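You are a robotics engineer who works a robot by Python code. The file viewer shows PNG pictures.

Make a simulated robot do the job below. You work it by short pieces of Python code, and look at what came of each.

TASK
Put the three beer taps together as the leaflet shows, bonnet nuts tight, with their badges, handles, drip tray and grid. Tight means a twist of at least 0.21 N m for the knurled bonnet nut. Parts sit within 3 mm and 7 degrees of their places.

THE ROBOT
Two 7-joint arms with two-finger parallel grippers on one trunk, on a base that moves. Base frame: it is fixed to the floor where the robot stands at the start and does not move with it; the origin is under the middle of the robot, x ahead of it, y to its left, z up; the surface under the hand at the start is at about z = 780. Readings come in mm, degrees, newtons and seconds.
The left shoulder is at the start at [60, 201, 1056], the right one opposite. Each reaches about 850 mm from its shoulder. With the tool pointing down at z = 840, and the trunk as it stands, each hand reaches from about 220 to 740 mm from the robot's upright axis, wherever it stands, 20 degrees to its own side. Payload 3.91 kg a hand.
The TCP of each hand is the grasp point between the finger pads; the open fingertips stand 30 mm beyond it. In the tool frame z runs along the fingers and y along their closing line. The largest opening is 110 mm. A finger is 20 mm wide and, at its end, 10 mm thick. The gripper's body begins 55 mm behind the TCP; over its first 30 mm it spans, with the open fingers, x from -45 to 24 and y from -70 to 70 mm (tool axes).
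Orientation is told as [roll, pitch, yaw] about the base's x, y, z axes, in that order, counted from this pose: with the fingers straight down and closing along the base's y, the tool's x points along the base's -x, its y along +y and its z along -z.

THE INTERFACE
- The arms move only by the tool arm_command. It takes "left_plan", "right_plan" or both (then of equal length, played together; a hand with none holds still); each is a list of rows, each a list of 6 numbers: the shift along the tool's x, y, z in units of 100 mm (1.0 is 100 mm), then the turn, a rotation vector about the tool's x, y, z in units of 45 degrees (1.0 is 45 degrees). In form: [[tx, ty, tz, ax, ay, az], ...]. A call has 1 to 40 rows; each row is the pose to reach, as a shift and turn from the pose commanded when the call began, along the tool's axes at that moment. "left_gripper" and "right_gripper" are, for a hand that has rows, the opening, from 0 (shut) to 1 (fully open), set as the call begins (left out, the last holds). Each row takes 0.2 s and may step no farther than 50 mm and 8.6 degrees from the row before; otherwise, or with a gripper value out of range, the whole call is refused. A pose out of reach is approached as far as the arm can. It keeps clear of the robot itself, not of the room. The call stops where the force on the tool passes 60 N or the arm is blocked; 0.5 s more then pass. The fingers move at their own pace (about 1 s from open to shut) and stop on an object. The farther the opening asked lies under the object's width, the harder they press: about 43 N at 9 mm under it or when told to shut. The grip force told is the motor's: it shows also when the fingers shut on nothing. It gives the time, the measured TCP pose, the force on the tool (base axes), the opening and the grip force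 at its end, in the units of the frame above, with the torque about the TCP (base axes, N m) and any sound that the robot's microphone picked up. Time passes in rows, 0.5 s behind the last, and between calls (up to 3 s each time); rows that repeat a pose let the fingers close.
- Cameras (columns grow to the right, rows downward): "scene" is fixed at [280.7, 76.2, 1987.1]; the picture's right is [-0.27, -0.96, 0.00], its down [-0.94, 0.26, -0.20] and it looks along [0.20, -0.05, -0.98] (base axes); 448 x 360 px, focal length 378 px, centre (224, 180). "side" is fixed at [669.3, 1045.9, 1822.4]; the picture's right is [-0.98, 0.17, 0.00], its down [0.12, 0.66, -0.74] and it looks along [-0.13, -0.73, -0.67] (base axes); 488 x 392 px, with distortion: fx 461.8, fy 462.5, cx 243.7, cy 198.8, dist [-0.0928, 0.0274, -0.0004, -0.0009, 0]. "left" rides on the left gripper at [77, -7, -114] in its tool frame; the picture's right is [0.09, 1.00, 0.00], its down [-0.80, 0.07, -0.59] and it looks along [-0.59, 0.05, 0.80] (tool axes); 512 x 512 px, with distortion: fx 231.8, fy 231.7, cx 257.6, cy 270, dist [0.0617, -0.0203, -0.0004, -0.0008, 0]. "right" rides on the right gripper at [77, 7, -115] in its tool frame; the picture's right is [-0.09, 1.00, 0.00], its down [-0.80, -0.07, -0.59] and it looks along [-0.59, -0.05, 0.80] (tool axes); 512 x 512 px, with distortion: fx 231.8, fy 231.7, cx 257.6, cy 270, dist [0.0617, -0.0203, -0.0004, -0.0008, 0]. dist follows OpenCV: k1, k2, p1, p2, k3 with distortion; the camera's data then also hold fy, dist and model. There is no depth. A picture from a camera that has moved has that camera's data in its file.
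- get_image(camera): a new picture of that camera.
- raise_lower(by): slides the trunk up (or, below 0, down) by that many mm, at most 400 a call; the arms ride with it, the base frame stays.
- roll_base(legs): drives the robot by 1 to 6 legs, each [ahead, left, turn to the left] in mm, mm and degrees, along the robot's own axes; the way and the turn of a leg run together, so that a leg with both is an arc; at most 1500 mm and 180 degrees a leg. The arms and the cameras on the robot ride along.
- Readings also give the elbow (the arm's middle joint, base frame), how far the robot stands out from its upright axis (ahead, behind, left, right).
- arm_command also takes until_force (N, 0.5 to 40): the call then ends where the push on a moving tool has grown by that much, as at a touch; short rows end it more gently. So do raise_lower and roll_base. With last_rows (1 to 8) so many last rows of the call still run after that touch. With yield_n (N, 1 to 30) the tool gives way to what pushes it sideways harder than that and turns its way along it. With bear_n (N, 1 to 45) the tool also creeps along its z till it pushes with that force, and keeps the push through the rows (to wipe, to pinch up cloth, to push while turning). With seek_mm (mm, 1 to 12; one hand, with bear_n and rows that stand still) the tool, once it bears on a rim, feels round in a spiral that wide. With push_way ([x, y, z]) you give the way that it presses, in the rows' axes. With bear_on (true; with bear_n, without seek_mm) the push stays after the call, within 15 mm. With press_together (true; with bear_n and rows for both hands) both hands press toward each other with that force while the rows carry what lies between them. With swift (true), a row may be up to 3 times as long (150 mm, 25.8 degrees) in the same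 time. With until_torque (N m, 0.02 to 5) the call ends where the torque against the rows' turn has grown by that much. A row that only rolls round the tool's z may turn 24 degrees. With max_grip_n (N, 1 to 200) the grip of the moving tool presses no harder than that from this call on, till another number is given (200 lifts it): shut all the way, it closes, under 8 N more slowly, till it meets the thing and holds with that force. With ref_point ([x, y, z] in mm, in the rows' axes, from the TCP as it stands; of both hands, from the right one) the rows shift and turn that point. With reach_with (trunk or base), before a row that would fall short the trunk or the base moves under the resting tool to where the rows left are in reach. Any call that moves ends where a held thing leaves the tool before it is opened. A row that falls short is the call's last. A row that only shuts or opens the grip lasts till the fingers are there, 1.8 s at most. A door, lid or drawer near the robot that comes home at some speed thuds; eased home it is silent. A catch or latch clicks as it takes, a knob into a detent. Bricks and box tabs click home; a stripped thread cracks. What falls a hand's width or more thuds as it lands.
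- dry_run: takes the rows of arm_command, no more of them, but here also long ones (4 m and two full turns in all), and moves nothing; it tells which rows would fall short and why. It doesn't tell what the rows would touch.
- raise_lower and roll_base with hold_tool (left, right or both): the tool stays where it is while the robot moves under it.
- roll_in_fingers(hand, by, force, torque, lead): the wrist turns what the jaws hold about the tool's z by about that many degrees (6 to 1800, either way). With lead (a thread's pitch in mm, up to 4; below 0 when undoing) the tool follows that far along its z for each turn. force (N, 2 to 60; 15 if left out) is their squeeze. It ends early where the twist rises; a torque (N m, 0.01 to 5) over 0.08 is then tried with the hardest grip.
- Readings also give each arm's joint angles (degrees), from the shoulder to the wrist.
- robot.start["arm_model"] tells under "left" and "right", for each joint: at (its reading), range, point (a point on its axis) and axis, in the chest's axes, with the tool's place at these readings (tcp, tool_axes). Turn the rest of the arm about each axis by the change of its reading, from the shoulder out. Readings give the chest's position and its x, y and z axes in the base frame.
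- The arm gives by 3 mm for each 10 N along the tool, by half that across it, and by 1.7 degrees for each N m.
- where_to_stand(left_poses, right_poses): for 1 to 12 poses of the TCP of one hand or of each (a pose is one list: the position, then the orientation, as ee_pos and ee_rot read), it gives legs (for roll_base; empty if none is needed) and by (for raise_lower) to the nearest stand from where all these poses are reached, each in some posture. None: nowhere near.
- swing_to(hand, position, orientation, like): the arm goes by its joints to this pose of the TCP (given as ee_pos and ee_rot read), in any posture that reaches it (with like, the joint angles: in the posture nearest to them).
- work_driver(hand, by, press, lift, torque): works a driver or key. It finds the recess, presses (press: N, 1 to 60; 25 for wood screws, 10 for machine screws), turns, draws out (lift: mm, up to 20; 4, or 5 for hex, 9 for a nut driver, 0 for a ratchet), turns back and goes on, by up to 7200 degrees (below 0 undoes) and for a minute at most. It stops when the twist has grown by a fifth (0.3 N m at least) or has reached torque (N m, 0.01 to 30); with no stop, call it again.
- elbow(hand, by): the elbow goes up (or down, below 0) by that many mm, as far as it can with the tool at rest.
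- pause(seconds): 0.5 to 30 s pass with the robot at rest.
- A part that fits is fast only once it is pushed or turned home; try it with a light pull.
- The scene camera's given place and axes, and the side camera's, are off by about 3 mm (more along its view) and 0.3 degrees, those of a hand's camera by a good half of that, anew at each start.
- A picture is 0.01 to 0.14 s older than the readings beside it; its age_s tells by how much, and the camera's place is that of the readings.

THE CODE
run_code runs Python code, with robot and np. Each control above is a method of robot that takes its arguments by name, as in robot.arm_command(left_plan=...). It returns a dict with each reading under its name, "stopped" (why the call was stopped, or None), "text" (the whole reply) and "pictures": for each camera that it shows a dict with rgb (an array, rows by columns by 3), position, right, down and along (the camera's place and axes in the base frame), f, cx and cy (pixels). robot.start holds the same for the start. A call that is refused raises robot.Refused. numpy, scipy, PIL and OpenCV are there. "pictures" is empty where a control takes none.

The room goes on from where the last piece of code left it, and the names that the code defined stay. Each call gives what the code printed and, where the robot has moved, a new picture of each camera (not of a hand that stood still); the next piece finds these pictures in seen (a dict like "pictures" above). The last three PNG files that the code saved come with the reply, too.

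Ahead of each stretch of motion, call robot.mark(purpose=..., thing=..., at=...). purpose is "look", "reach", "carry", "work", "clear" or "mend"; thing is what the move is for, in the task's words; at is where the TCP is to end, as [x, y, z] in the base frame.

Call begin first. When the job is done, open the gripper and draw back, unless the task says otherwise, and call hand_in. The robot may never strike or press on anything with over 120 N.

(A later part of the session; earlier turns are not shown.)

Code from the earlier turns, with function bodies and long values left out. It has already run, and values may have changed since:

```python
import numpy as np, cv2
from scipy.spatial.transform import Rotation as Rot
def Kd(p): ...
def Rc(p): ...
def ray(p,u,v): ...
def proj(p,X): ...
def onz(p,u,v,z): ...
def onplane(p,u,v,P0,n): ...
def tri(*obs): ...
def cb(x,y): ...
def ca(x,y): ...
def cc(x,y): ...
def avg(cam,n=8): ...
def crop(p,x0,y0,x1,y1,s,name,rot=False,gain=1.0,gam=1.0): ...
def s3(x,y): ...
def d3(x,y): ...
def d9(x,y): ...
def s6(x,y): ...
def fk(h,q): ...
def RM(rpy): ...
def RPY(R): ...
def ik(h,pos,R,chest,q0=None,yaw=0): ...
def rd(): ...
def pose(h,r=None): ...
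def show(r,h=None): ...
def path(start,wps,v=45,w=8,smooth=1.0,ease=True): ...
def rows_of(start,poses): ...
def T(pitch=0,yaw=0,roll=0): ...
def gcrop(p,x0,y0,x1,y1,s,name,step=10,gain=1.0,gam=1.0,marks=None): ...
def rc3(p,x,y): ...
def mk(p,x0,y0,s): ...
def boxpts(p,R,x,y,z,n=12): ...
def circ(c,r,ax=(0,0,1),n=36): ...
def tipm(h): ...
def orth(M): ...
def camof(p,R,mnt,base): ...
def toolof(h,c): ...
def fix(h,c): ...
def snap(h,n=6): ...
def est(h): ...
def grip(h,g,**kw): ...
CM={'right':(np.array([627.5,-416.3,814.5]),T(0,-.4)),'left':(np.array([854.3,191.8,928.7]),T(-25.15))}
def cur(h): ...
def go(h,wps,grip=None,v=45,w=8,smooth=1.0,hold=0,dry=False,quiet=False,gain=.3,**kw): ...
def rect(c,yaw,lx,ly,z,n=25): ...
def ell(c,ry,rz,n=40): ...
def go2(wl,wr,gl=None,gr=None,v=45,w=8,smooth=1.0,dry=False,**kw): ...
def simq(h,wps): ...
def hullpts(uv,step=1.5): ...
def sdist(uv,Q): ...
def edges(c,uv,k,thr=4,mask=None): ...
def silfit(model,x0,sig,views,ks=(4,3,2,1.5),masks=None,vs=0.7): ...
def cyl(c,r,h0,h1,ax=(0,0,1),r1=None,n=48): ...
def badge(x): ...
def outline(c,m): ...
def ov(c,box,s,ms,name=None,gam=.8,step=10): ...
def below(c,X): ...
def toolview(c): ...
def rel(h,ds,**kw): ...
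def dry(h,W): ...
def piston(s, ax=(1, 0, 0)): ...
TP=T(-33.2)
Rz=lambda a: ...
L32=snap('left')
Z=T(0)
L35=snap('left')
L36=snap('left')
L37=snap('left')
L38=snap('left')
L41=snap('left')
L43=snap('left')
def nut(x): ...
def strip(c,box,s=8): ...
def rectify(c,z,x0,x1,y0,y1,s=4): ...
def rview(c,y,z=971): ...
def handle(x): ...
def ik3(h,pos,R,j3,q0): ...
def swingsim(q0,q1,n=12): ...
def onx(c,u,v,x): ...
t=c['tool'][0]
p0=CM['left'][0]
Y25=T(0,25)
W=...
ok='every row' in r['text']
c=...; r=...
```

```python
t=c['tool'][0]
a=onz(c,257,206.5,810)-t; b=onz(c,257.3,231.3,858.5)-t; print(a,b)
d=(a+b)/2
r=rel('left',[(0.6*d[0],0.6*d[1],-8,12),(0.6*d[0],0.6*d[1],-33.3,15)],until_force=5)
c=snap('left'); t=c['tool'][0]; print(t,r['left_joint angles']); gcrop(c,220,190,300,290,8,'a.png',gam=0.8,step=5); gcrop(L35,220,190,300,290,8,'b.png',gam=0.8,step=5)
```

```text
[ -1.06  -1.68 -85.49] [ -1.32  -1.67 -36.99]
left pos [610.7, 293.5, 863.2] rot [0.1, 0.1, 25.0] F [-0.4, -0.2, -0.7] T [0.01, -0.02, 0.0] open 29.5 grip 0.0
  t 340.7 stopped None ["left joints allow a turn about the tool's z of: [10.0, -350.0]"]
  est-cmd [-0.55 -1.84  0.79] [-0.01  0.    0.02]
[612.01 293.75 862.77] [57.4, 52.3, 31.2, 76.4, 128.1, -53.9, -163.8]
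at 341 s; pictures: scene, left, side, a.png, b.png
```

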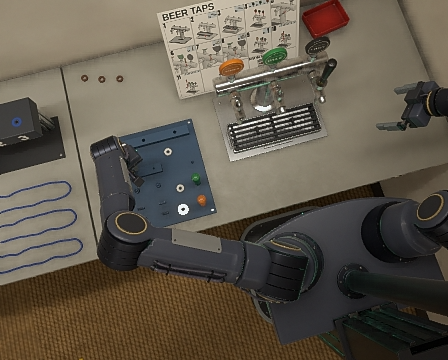

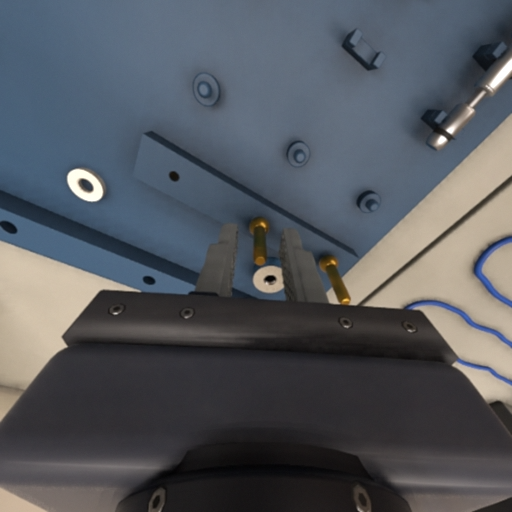

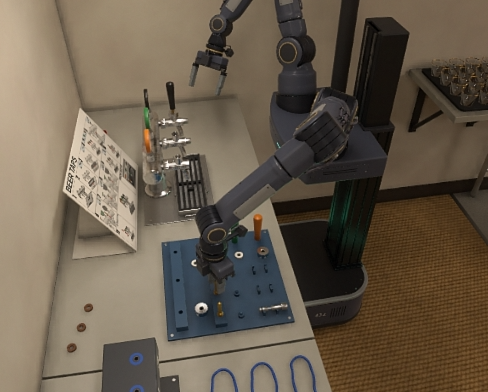

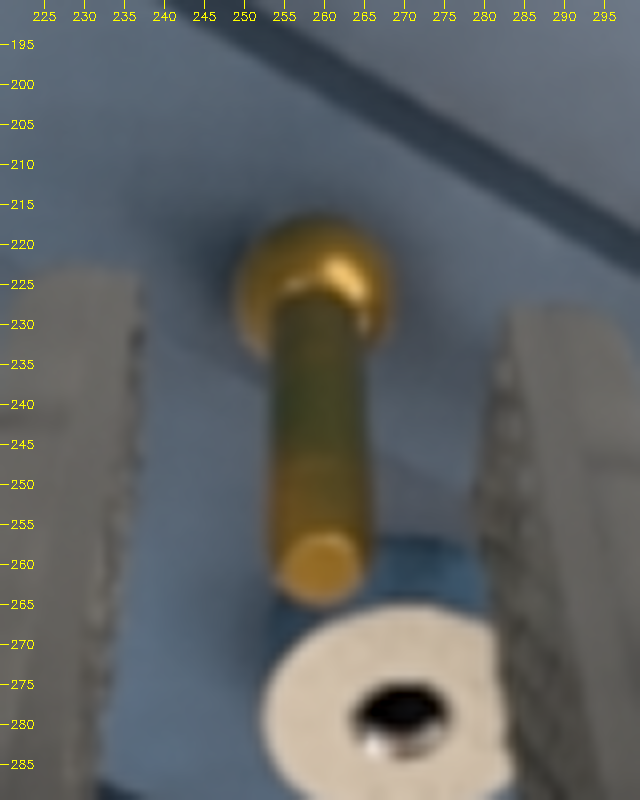

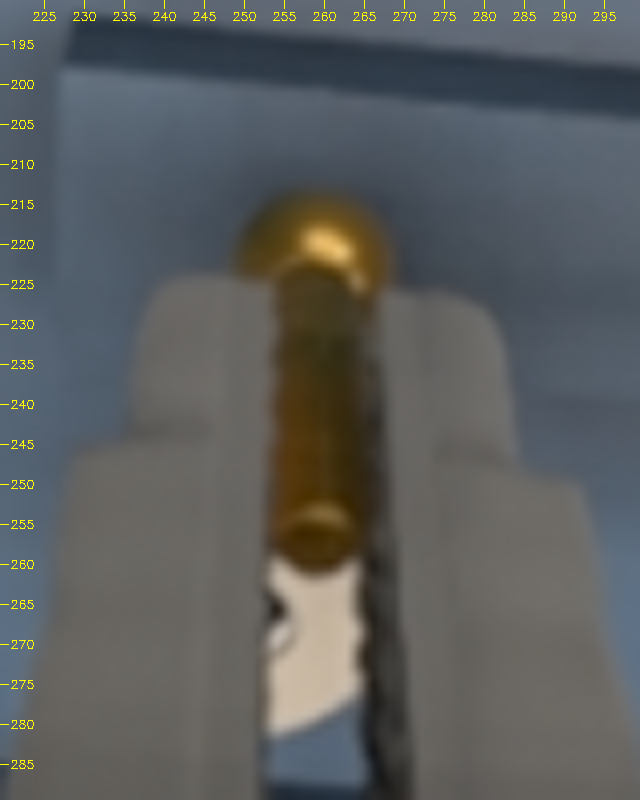

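```python
r=grip('left',0.0,max_grip_n=45)
c=snap('left'); LV2=c; gcrop(c,220,190,300,290,8,'b.png',gam=0.8,step=5)
CM['left']=est('left'); p0,R0=CM['left']
robot.mark(purpose='carry',thing='lever of the middle tap',at=[669.5,-190.6,1046.5])
W=[(p0+[0,0,12],R0,12),(p0+[0,0,45],R0,25),(np.array([625,170,1030.]),T(0,18)),(np.array([650,-30,1112.]),T(0,6)),(np.array([667,-160,1108.]),Z),(np.array([669.5,-190.6,1094.]),Z,20)]
r=go('left',W); print(r['left_joint angles'])
c=snap('left'); print(c['tool'][0]); gcrop(c,220,160,300,270,9,'a.png',gam=0.8,step=5); gcrop(L36,220,160,300,270,9,'c.png',gam=0.8,step=5)
```

```text
left pos [610.2, 293.4, 863.2] rot [0.1, 0.2, 25.0] F [-0.4, 0.6, 0.2] T [0.0, 0.01, 0.0] open 7.3 grip 43.0
  t 341.7 stopped None ["left joints allow a turn about the tool's z of: [10.0, -350.0]"]
left pos [668.7, -191.6, 1092.2] rot [0.2, -0.3, 0.2] F [0.4, 0.0, -0.2] T [-0.01, 0.0, 0.0] open 7.3 grip 42.4
  t 346.1 stopped None ["left joints allow a turn about the tool's z of: [50.0, -320.0]"]
  est-cmd [ 0.12 -0.61 -1.76] [ 0.26 -0.31  0.15]
[0.6, 49.4, 44.7, 78.7, 130.6, -81.7, -128.2]
[ 670.54 -190.83 1092.28]
at 346 s; pictures: scene, left, side, b.png, a.png, c.png
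```

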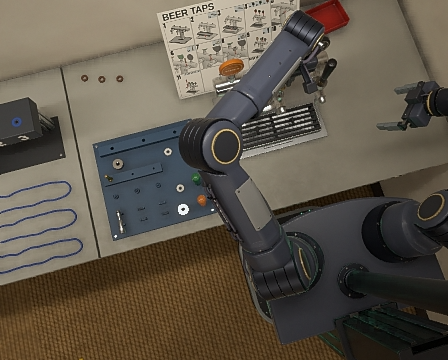

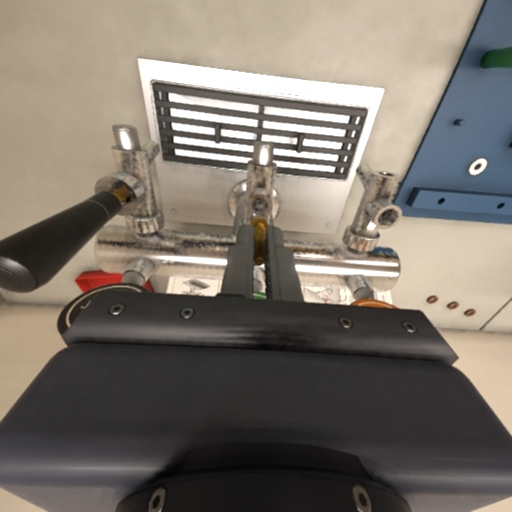

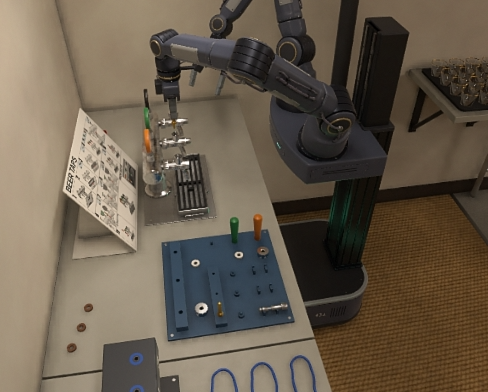

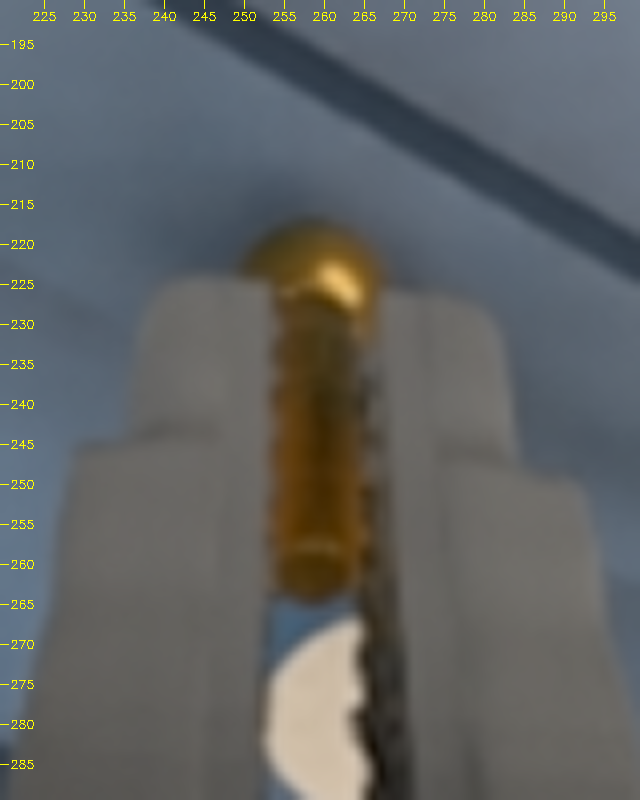

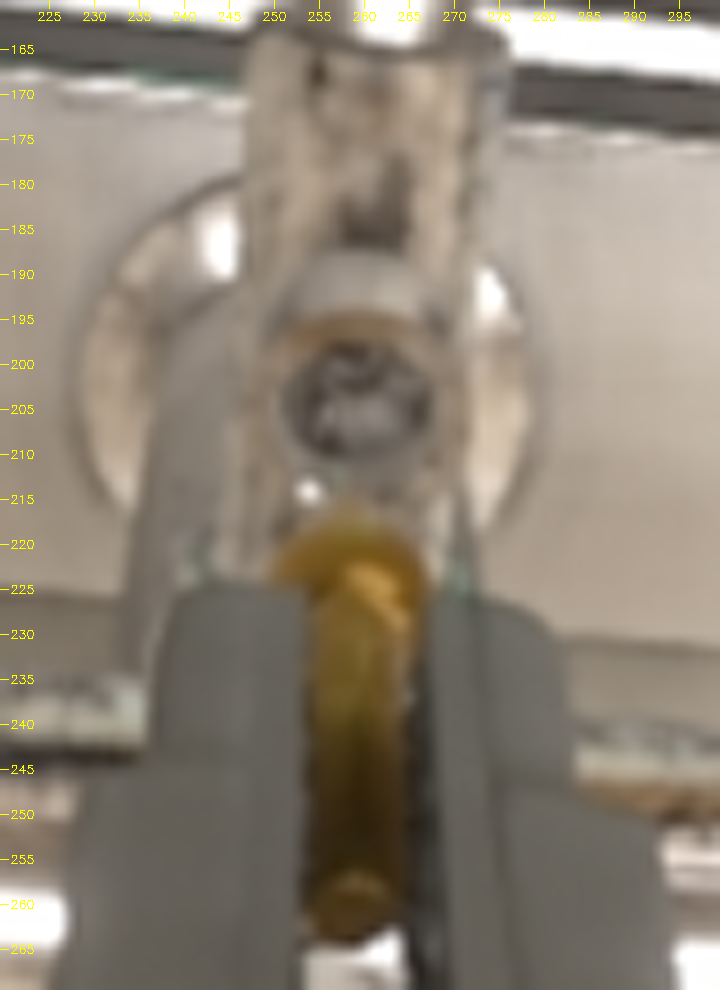

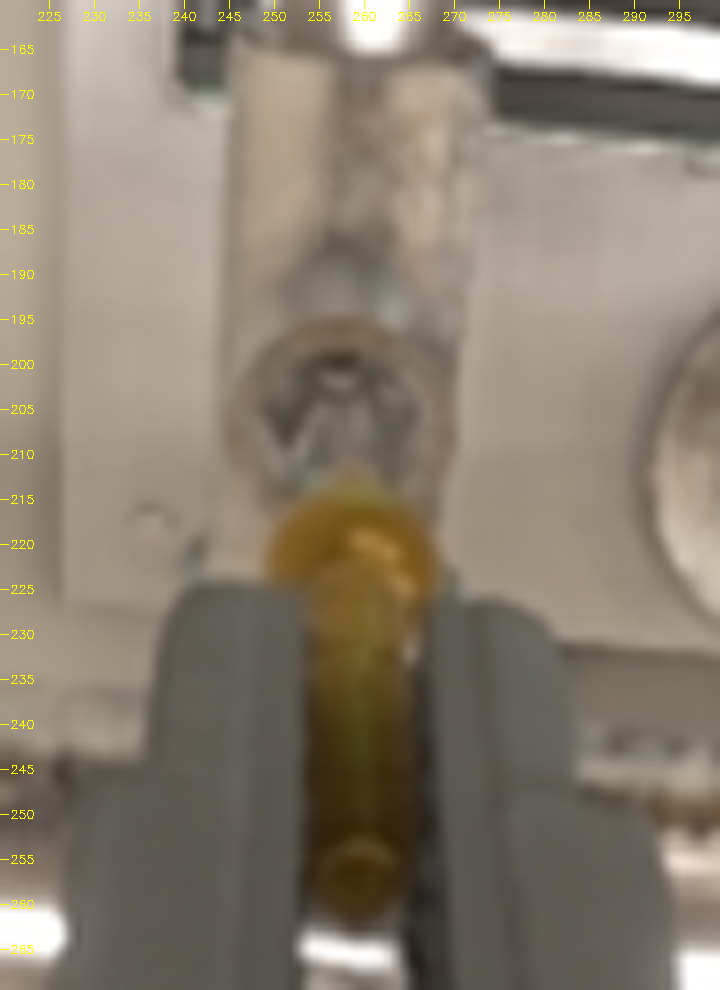

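```python
for nm,v,bn,ba in (('L36',L36,(257.5,206.2),(258.7,223)),('now',c,(259.2,205.6),(258.5,226.7))):
    t=v['tool'][0]; B=onz(v,*bn,1002); A=onz(v,*ba,t[2]-52.8); print(nm,t,'bonnet',B,'ball',A,'d',B-A)
gcrop(c,235,140,285,235,11,'a.png',gam=0.9,step=5,marks=[circ(B,12),circ(A,7.5)])
gcrop(L37,220,160,300,270,9,'b.png',gam=0.8,step=5); gcrop(L38,220,160,300,270,9,'c.png',gam=0.8,step=5)
```

```text
L36 [ 670.01 -310.03 1091.15] bonnet [ 669.72 -310.43 1002.  ] ball [ 669.04 -309.71 1038.35] d [  0.68  -0.72 -36.35]
now [ 670.54 -190.83 1092.28] bonnet [ 670.35 -189.51 1002.  ] ball [ 672.93 -190.27 1039.48] d [ -2.57   0.76 -37.48]
at 346 s; pictures: a.png, b.png, c.png
```

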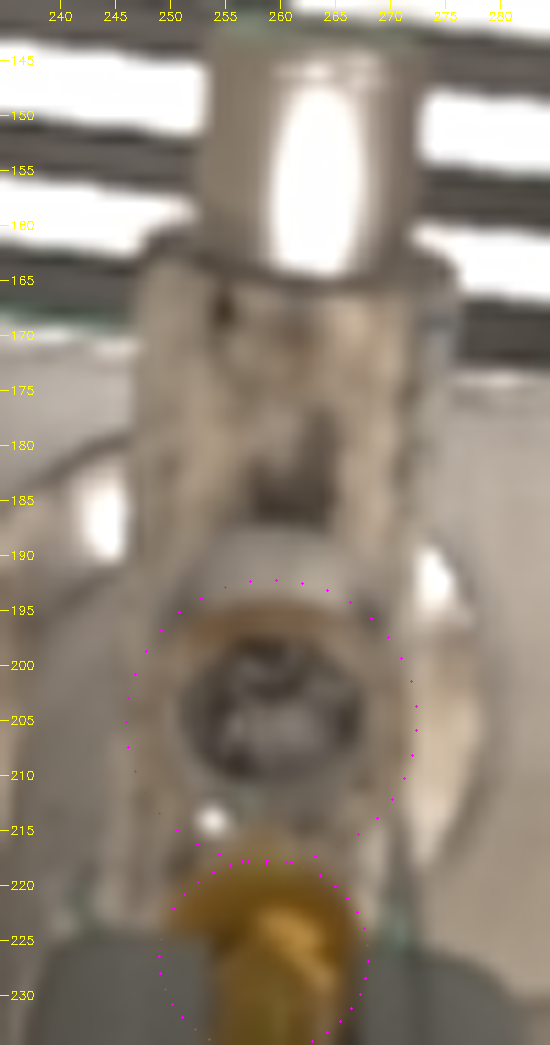

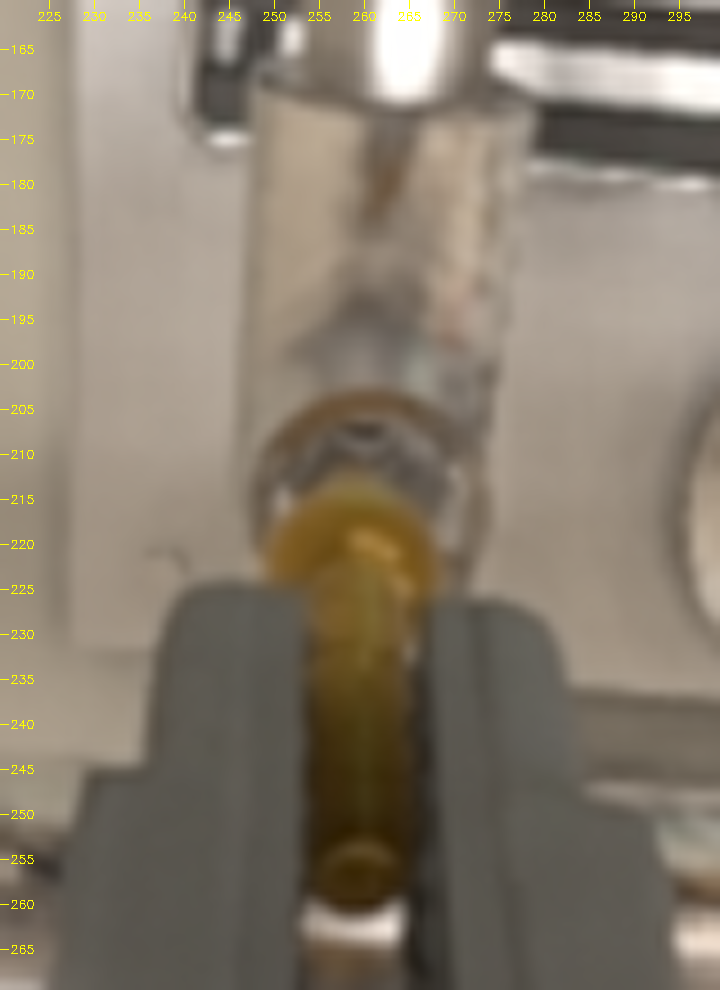

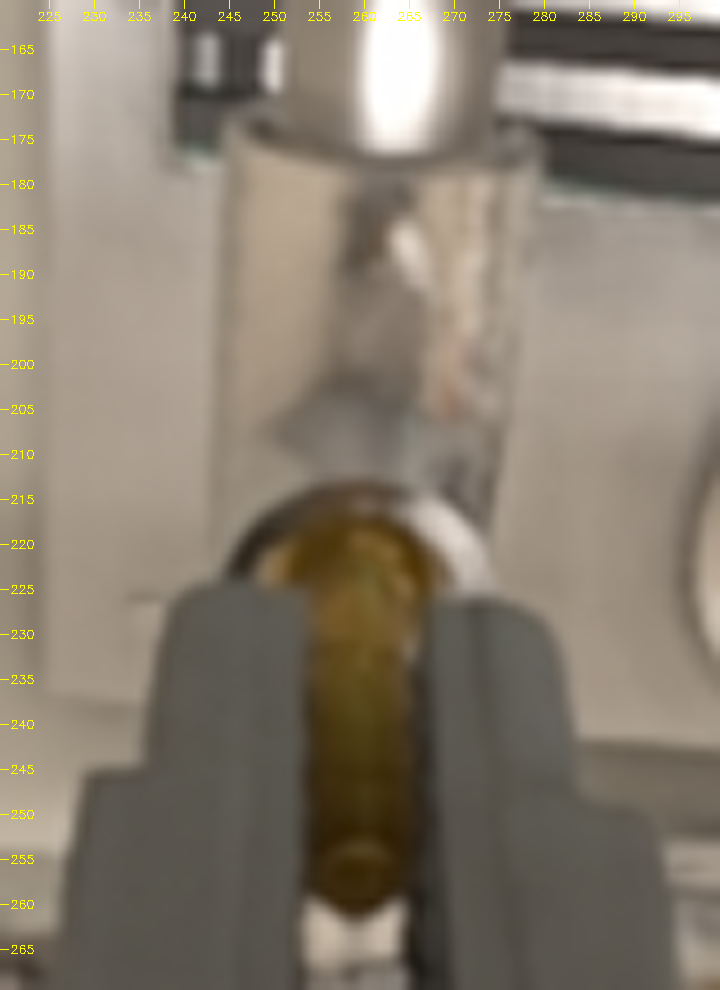

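```python
r=rel('left',[(-1.5,0.5,-5,6),(-1.5,0.5,-18,8)],until_force=4)
c=snap('left'); t=c['tool'][0]; print(t); gcrop(c,230,170,290,250,12,'a.png',gam=0.8,step=5,marks=[circ([A[0]-670.54+t[0],A[1]+190.83+t[1],1002],11)])
```

```text
left pos [666.5, -189.9, 1075.6] rot [0.3, -0.3, 0.2] F [-0.2, -0.4, -0.2] T [0.01, -0.03, 0.02] open 7.3 grip 43.0
  t 347.4 stopped None ["left joints allow a turn about the tool's z of: [50.0, -320.0]"]
  est-cmd [-1.46  1.16  0.73] [0.02 0.05 0.05]
[ 666.82 -189.21 1074.34]
at 347 s; pictures: scene, left, side, a.png
```

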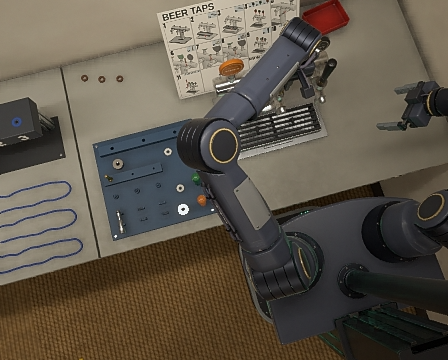

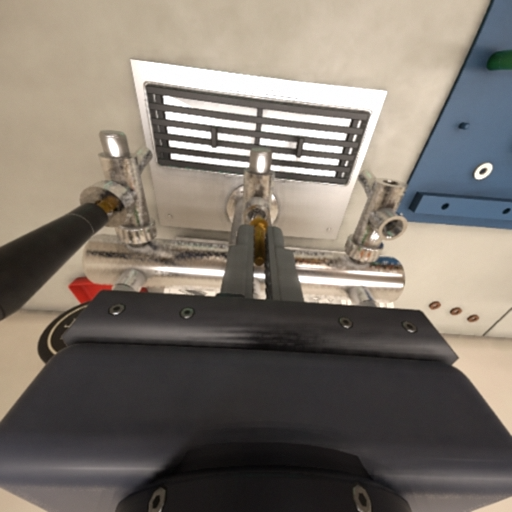

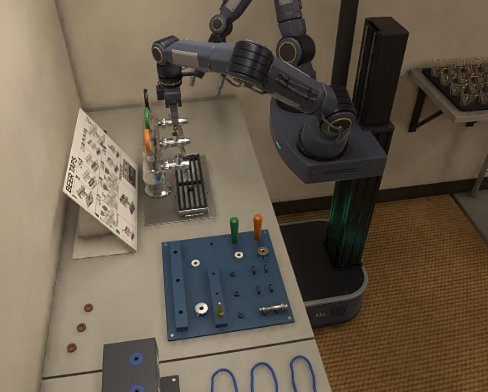

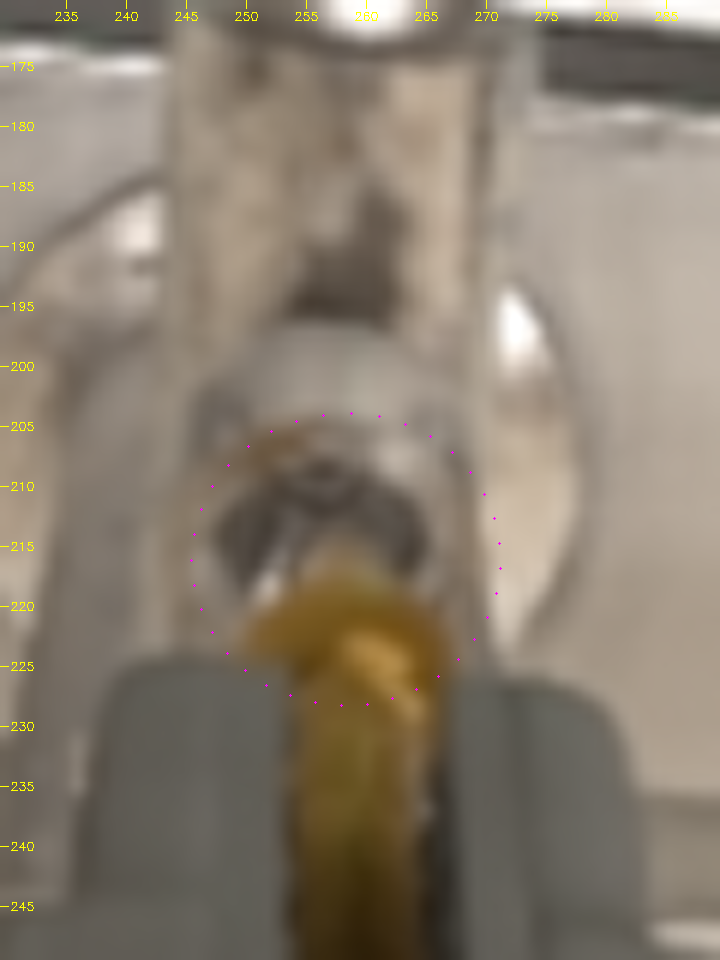

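```python
r=rel('left',[(0.3,-1.0,-4,4),(0.3,-1.0,-36,4)],until_force=5)
c=snap('left'); t=c['tool'][0]; print(t); gcrop(c,220,160,300,270,9,'a.png',gam=0.8,step=5)
```

```text
left pos [669.2, -189.8, 1045.6] rot [0.3, -0.3, 0.2] F [0.3, 0.2, 1.3] T [0.0, 0.0, 0.04] open 7.3 grip 43.1
  t 350.1 stopped stopped in row 11 (left hand): the force on the tool changed by as much as was asked; the commanded pose now lies on the row's line, as far along as the tool got ["left joints allow a turn about the tool's z of: [50.0, -320.0]", "stopped in row 11 (left hand): the force on the tool changed by as much as was asked; the commanded pose now lies on the row's line, as far along as the tool got"]
  est-cmd [2.1  0.57 7.29] [ 0.05 -0.03 -0.02]
[ 668.93 -190.17 1046.92]
at 350 s; pictures: scene, left, side, a.png
```

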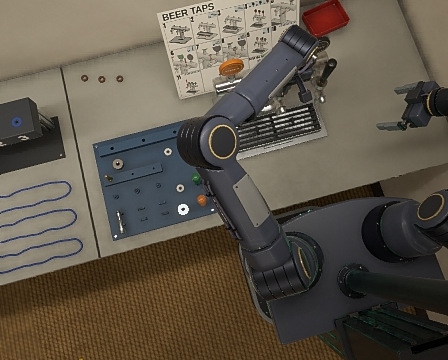

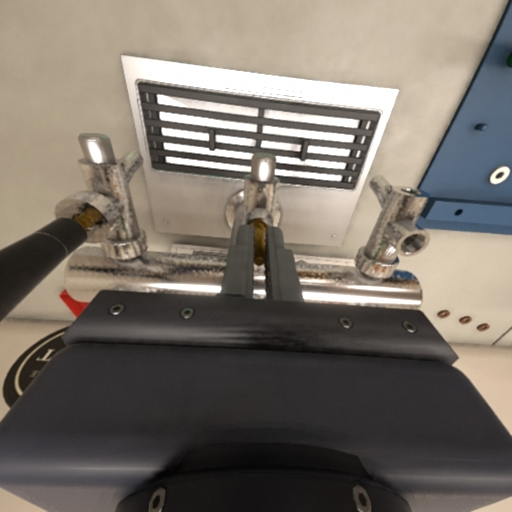

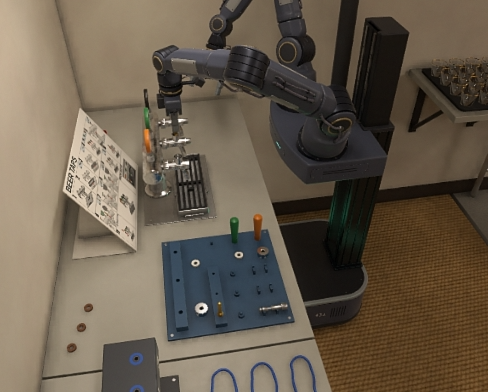

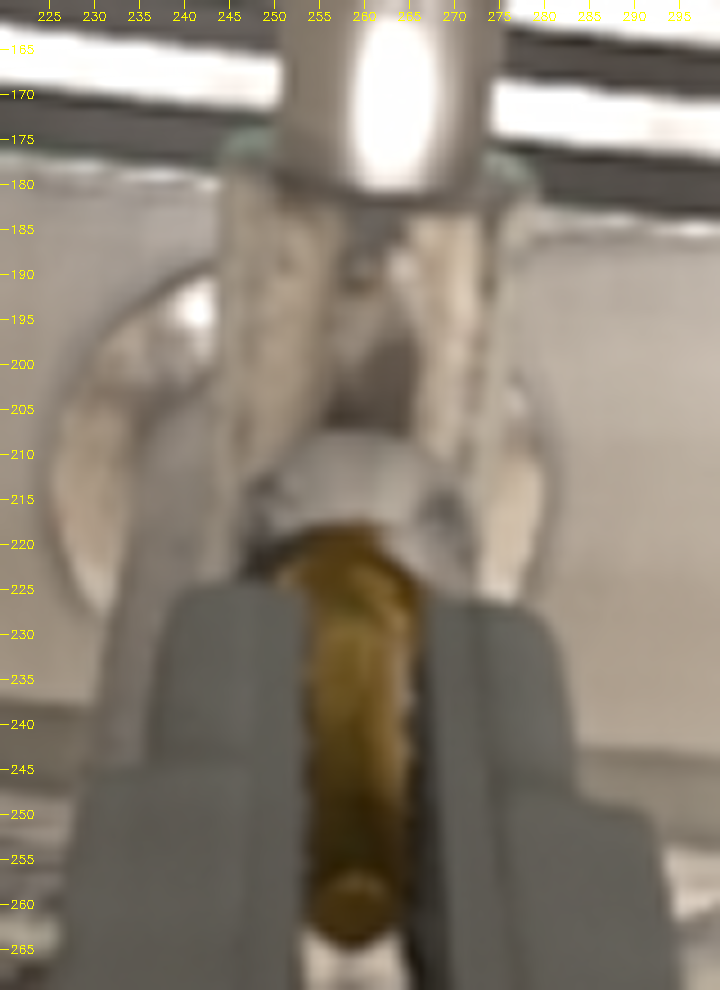

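```python
robot.mark(purpose='clear',thing='lever of the middle tap',at=[669,-190,1092])
r=grip('left',0.33)
c=snap('left'); gcrop(c,220,190,300,290,8,'b.png',gam=0.8,step=5)
CM['left']=est('left'); p0=CM['left'][0]
Y15=T(0,15)
W=[(p0+[0,0,45],Z,25),(np.array([655,-60,1085.]),T(0,4)),(np.array([652,60,1020.]),T(0,10)),(np.array([657.5,160,890.]),Y15),(np.array([657.5,167.8,846.]),Y15,25)]
r=dry('left',[w[:2] for w in W]+[((657.5,167.8,815),Y15)])
if 'every row' in r['text']:
    robot.mark(purpose='reach',thing='washer of the middle tap',at=[657.5,167.8,818.5])
    r=go('left',W); print(r['left_joint angles'])
    c=snap('left'); print(c['tool'][0]); gcrop(c,220,190,300,270,10,'a.png',gam=1,step=5)
```

```text
left pos [669.3, -190.2, 1045.8] rot [0.3, -0.2, 0.2] F [-0.3, -0.3, 0.9] T [-0.02, -0.01, 0.05] open 36.5 grip 0.1
  t 350.9 stopped None ["left joints allow a turn about the tool's z of: [50.0, -320.0]"]
every row is in reach
left pos [655.4, 168.5, 842.8] rot [-0.2, 0.4, 14.9] F [-0.7, -0.1, -0.9] T [-0.01, 0.01, 0.02] open 36.5 grip 0.0
  t 354.4 stopped None ["left joints allow a turn about the tool's z of: [20.0, -350.0]"]
  est-cmd [-1.43  0.87 -2.25] [-0.33  0.3  -0.11]
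[46.3, 57.4, 33.0, 82.7, 118.6, -53.0, -151.8]
[656.73 168.83 844.7 ]
at 354 s; pictures: scene, left, side, b.png, a.png
```

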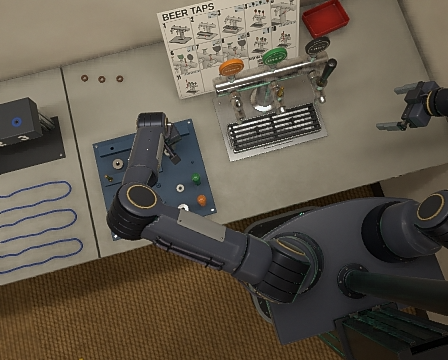

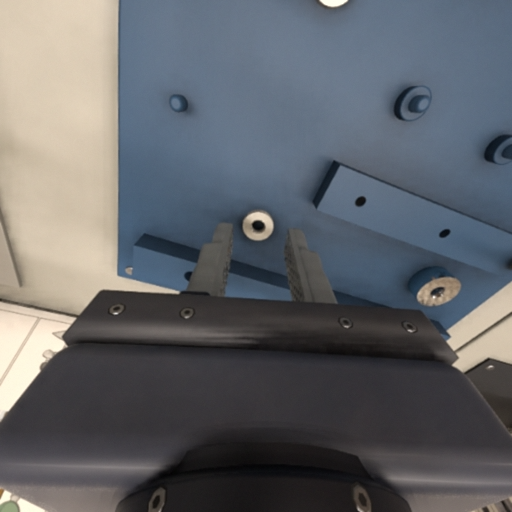

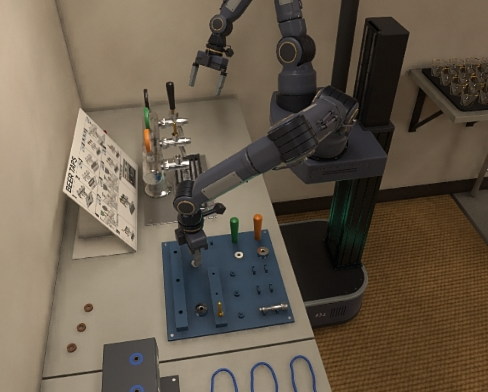

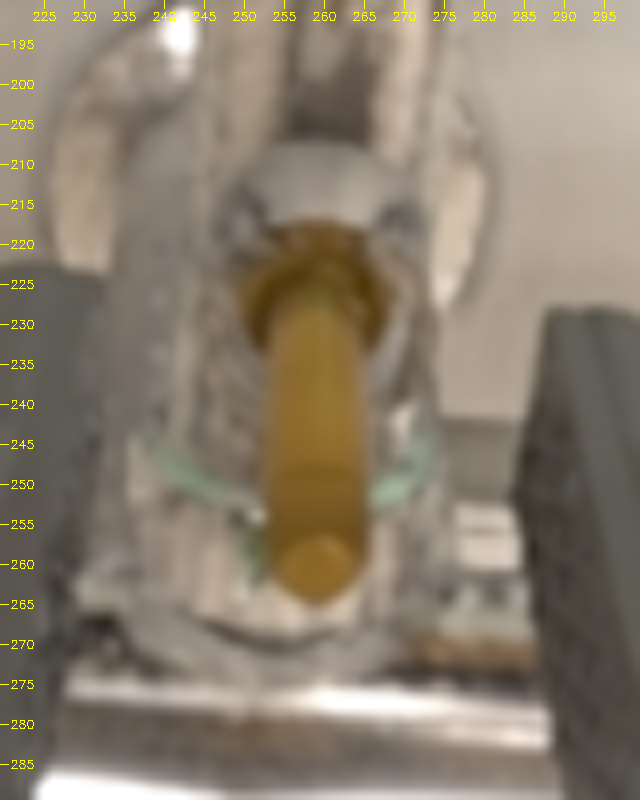

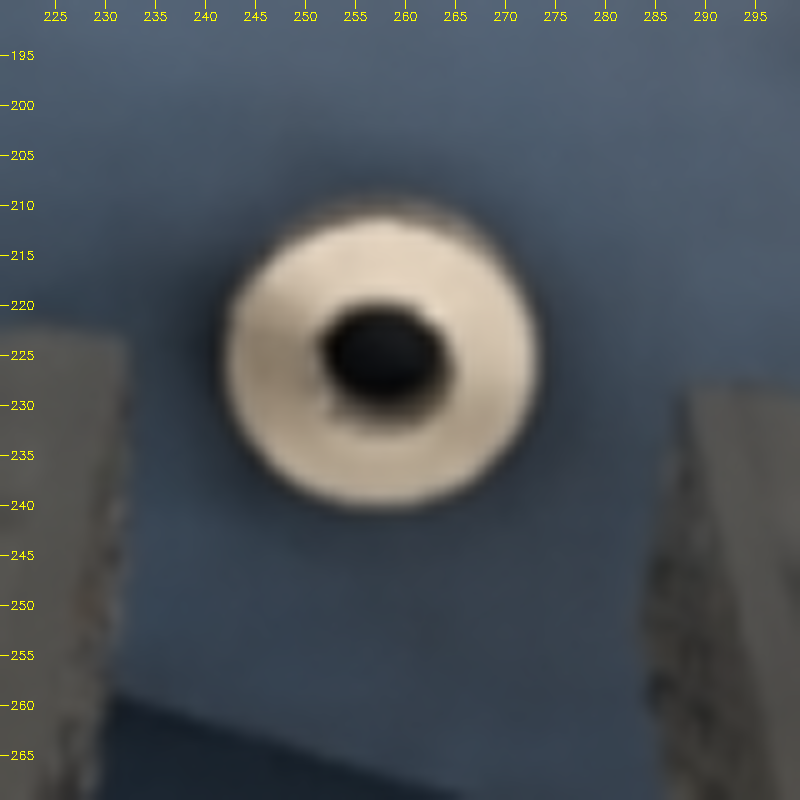

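```python
t=c['tool'][0]; d=onz(c,257.6,225.9,791.5)-t; print(d)
r=rel('left',[(0.6*d[0],0.6*d[1],-6,8),(0.6*d[0],0.6*d[1],-19,10),(0.6*d[0],0.6*d[1],-31,3)],until_force=3)
c=snap('left'); t=c['tool'][0]; print(t); gcrop(c,220,200,300,280,10,'a.png',gam=1,step=5); gcrop(L41,220,200,300,280,10,'b.png',gam=1,step=5)
```

```text
[  1.48  -0.39 -53.2 ]
left pos [658.4, 166.4, 816.9] rot [-0.2, 0.3, 15.0] F [0.2, -0.6, -0.4] T [0.01, 0.02, 0.02] open 36.5 grip 0.1
  t 356.5 stopped stopped in row 7 (left hand): the force on the tool changed by as much as was asked; the commanded pose now lies on the row's line, as far along as the tool got ["left joints allow a turn about the tool's z of: [20.0, -350.0]", "stopped in row 7 (left hand): the force on the tool changed by as much as was asked; the commanded pose now lies on the row's line, as far along as the tool got"]
  est-cmd [ 1.07 -2.09  5.02] [ 0.05 -0.05  0.06]
[657.64 166.29 818.64]
at 357 s; pictures: scene, left, side, a.png, b.png
```

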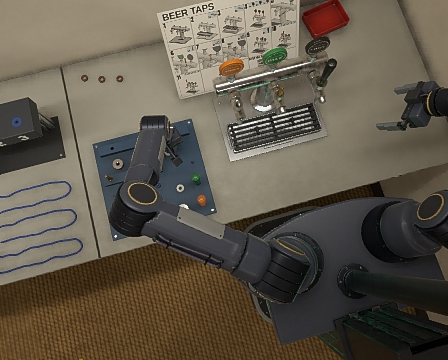

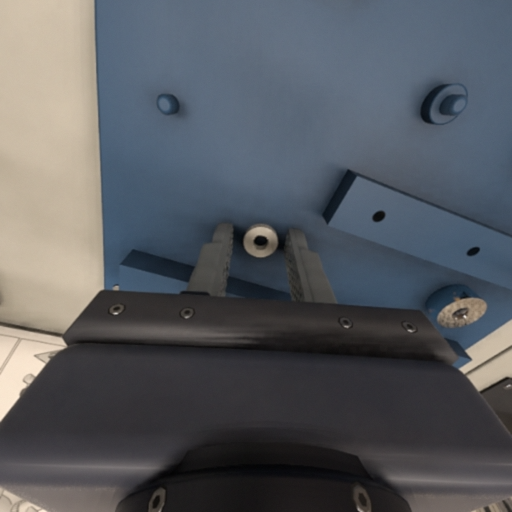

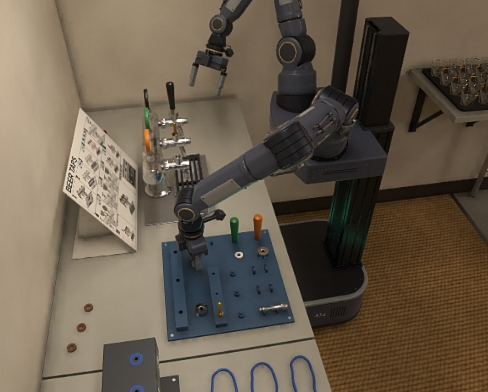

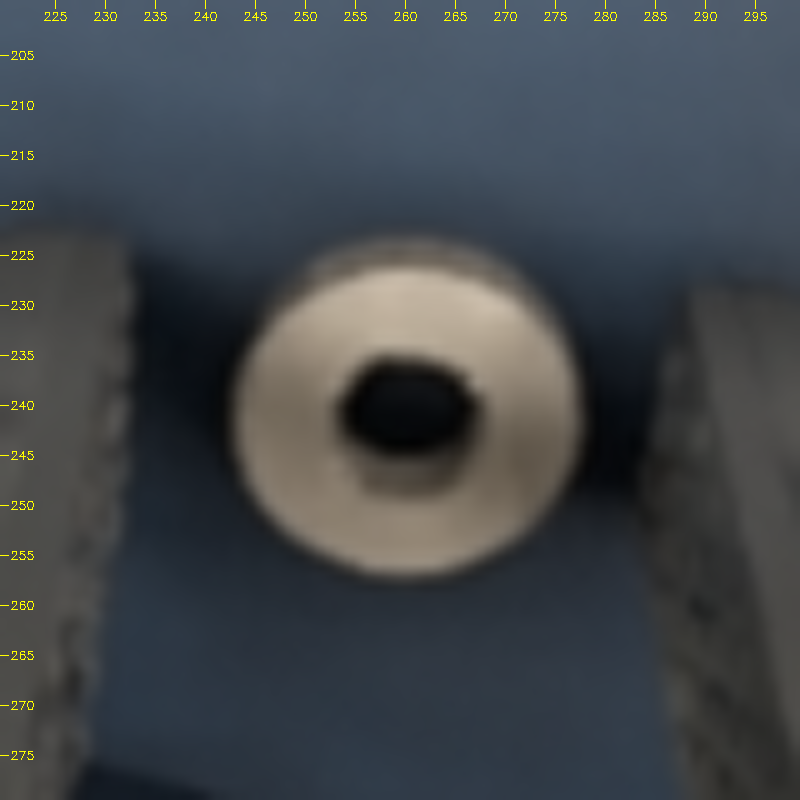

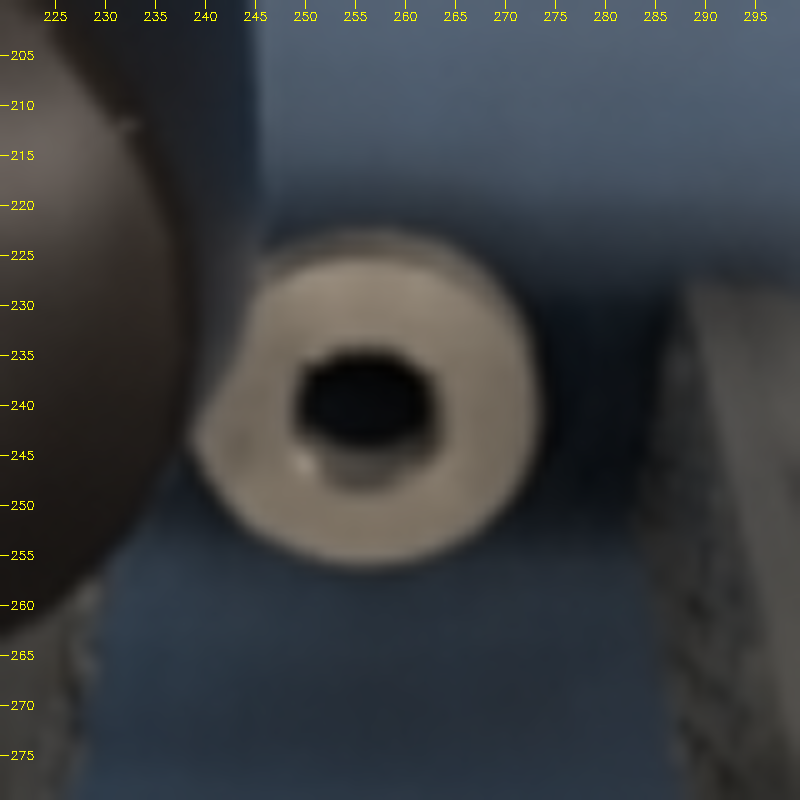

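```python
r=grip('left',0.0,max_grip_n=25)
c=snap('left'); gcrop(c,220,200,300,280,10,'b.png',gam=1,step=5)
if 20.5<r['left_opening']<23.5:
    CM['left']=est('left'); p0,R0=CM['left']
    robot.mark(purpose='carry',thing='washer of the middle tap',at=[671,-190.3,1032.6])
    W=[(p0+[0,0,25],R0,20),(np.array([652,110,960.]),T(0,12)),(np.array([655,10,1075.]),T(0,6)),(np.array([668,-150,1100.]),Z),(np.array([671,-190.3,1088.]),Z,20)]
    r=go('left',W); print(r['left_joint angles'])
    c=snap('left'); print(c['tool'][0]); gcrop(c,225,190,295,270,11,'a.png',gam=.9,step=5); gcrop(L43,225,190,295,270,11,'c.png',gam=.9,step=5)
```

```text
left pos [658.6, 166.5, 817.2] rot [-0.4, 0.2, 15.0] F [0.2, 0.9, 1.8] T [0.03, -0.02, -0.01] open 22.5 grip 25.2
  t 357.8 stopped None ["left joints allow a turn about the tool's z of: [20.0, -350.0]"]
left pos [671.1, -192.6, 1086.9] rot [0.2, 0.0, -0.1] F [0.2, -0.1, 1.2] T [0.02, -0.01, -0.01] open 22.5 grip 25.4
  t 361.3 stopped None ["left joints allow a turn about the tool's z of: [50.0, -320.0]"]
  est-cmd [-0.48 -1.88 -1.26] [ 0.19 -0.06 -0.09]
[1.6, 50.3, 46.2, 79.1, 129.3, -81.8, -127.6]
[ 669.93 -191.75 1086.57]
at 361 s; pictures: scene, left, side, b.png, a.png, c.png
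```

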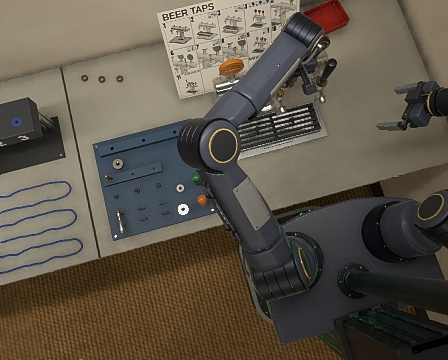

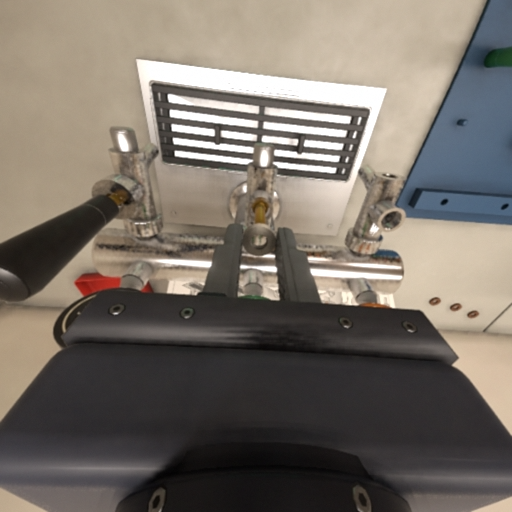

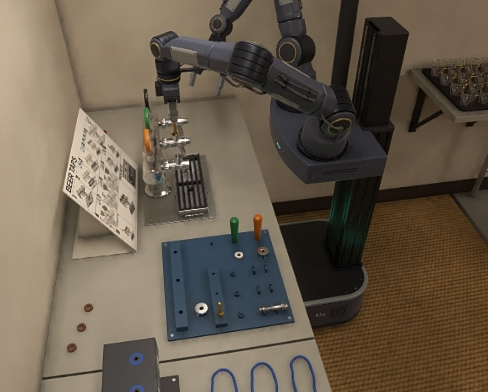

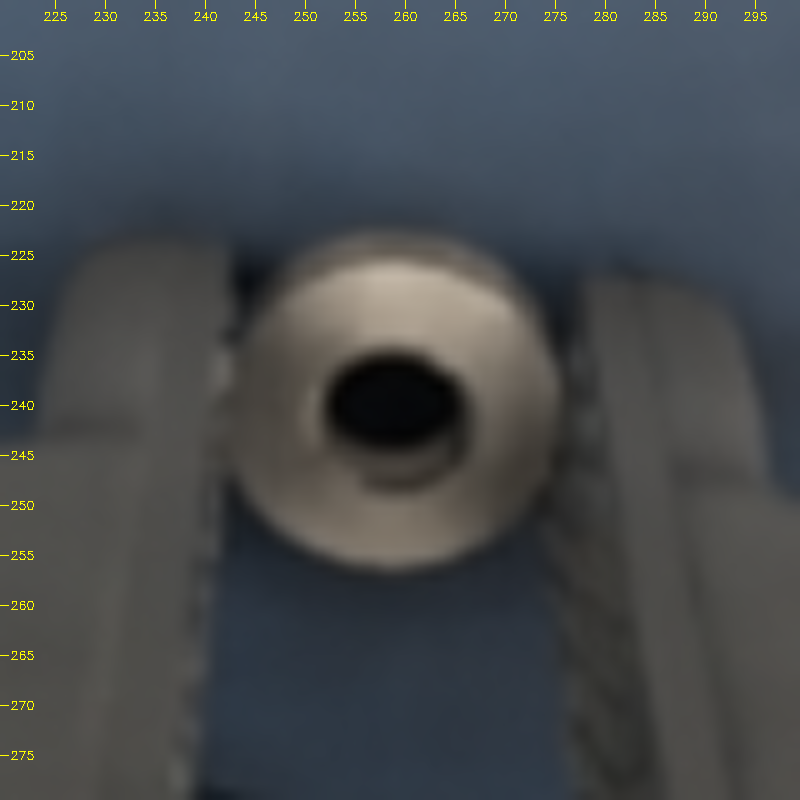

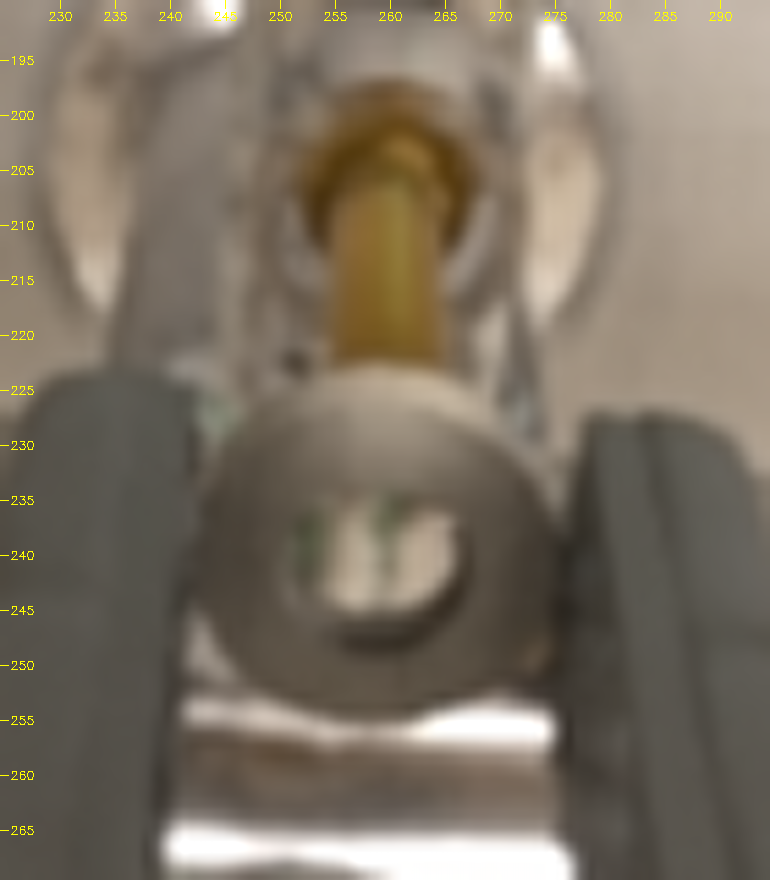

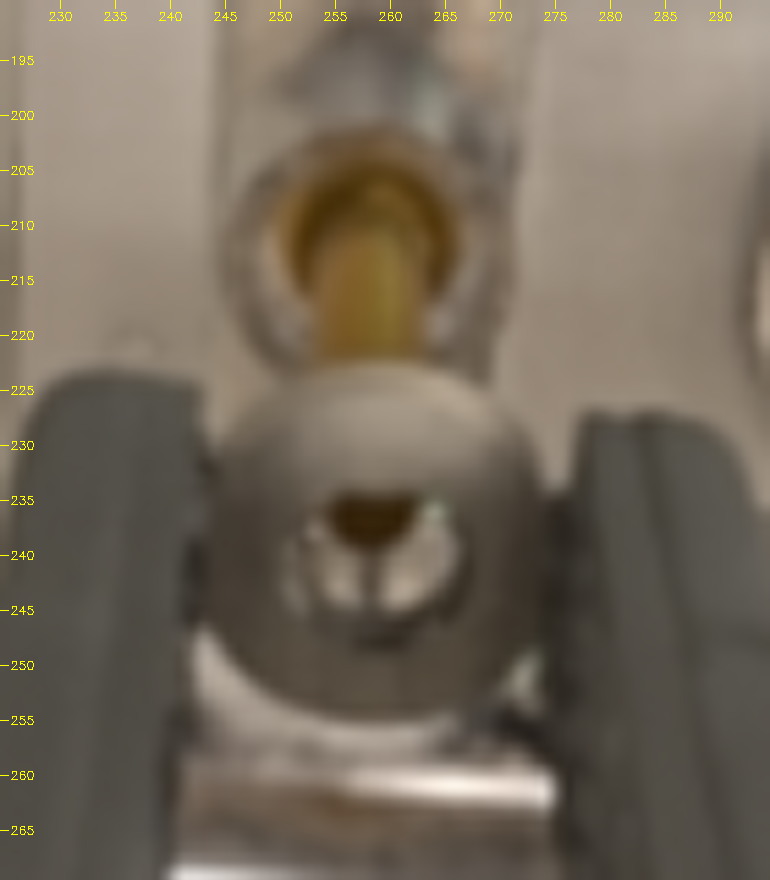

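```python
tv=toolview(c); z0=(c['tool'][0][2]+r['left_ee_pos'][2])/2
print('L43',onz(toolview(L43),258.2,201,1002-1078.1), onz(toolview(L43),258.2,239.5,1042-1078.1), 'hole',onz(tv,258.7,241,-26.5))
e=onz(tv,259.9,196.7,1002-z0); s=onz(tv,259.6,220,1030-z0); print('now',e,s)
r=rel('left',[(0.3,0.6,-9,5)],until_force=3)
c=snap('left'); print(c['tool'][0]); gcrop(c,225,190,295,270,11,'a.png',gam=.9,step=5)
```

```text
L43 [ -9.93  -0.97 -76.1 ] [  4.29   0.15 -36.1 ] hole [  0.16   0.1  -26.5 ]
now [-10.68   0.46 -84.74] [ -1.84   0.79 -56.74]
left pos [670.4, -192.5, 1076.9] rot [0.1, 0.0, -0.1] F [-0.6, -1.6, -0.6] T [0.0, 0.01, 0.0] open 22.5 grip 24.9
  t 362.2 stopped None ["left joints allow a turn about the tool's z of: [50.0, -320.0]"]
  est-cmd [ 0.25 -0.96 -0.84] [-0.07 -0.05  0.02]
[ 671.72 -192.57 1076.9 ]
at 362 s; pictures: scene, left, side, a.png
```

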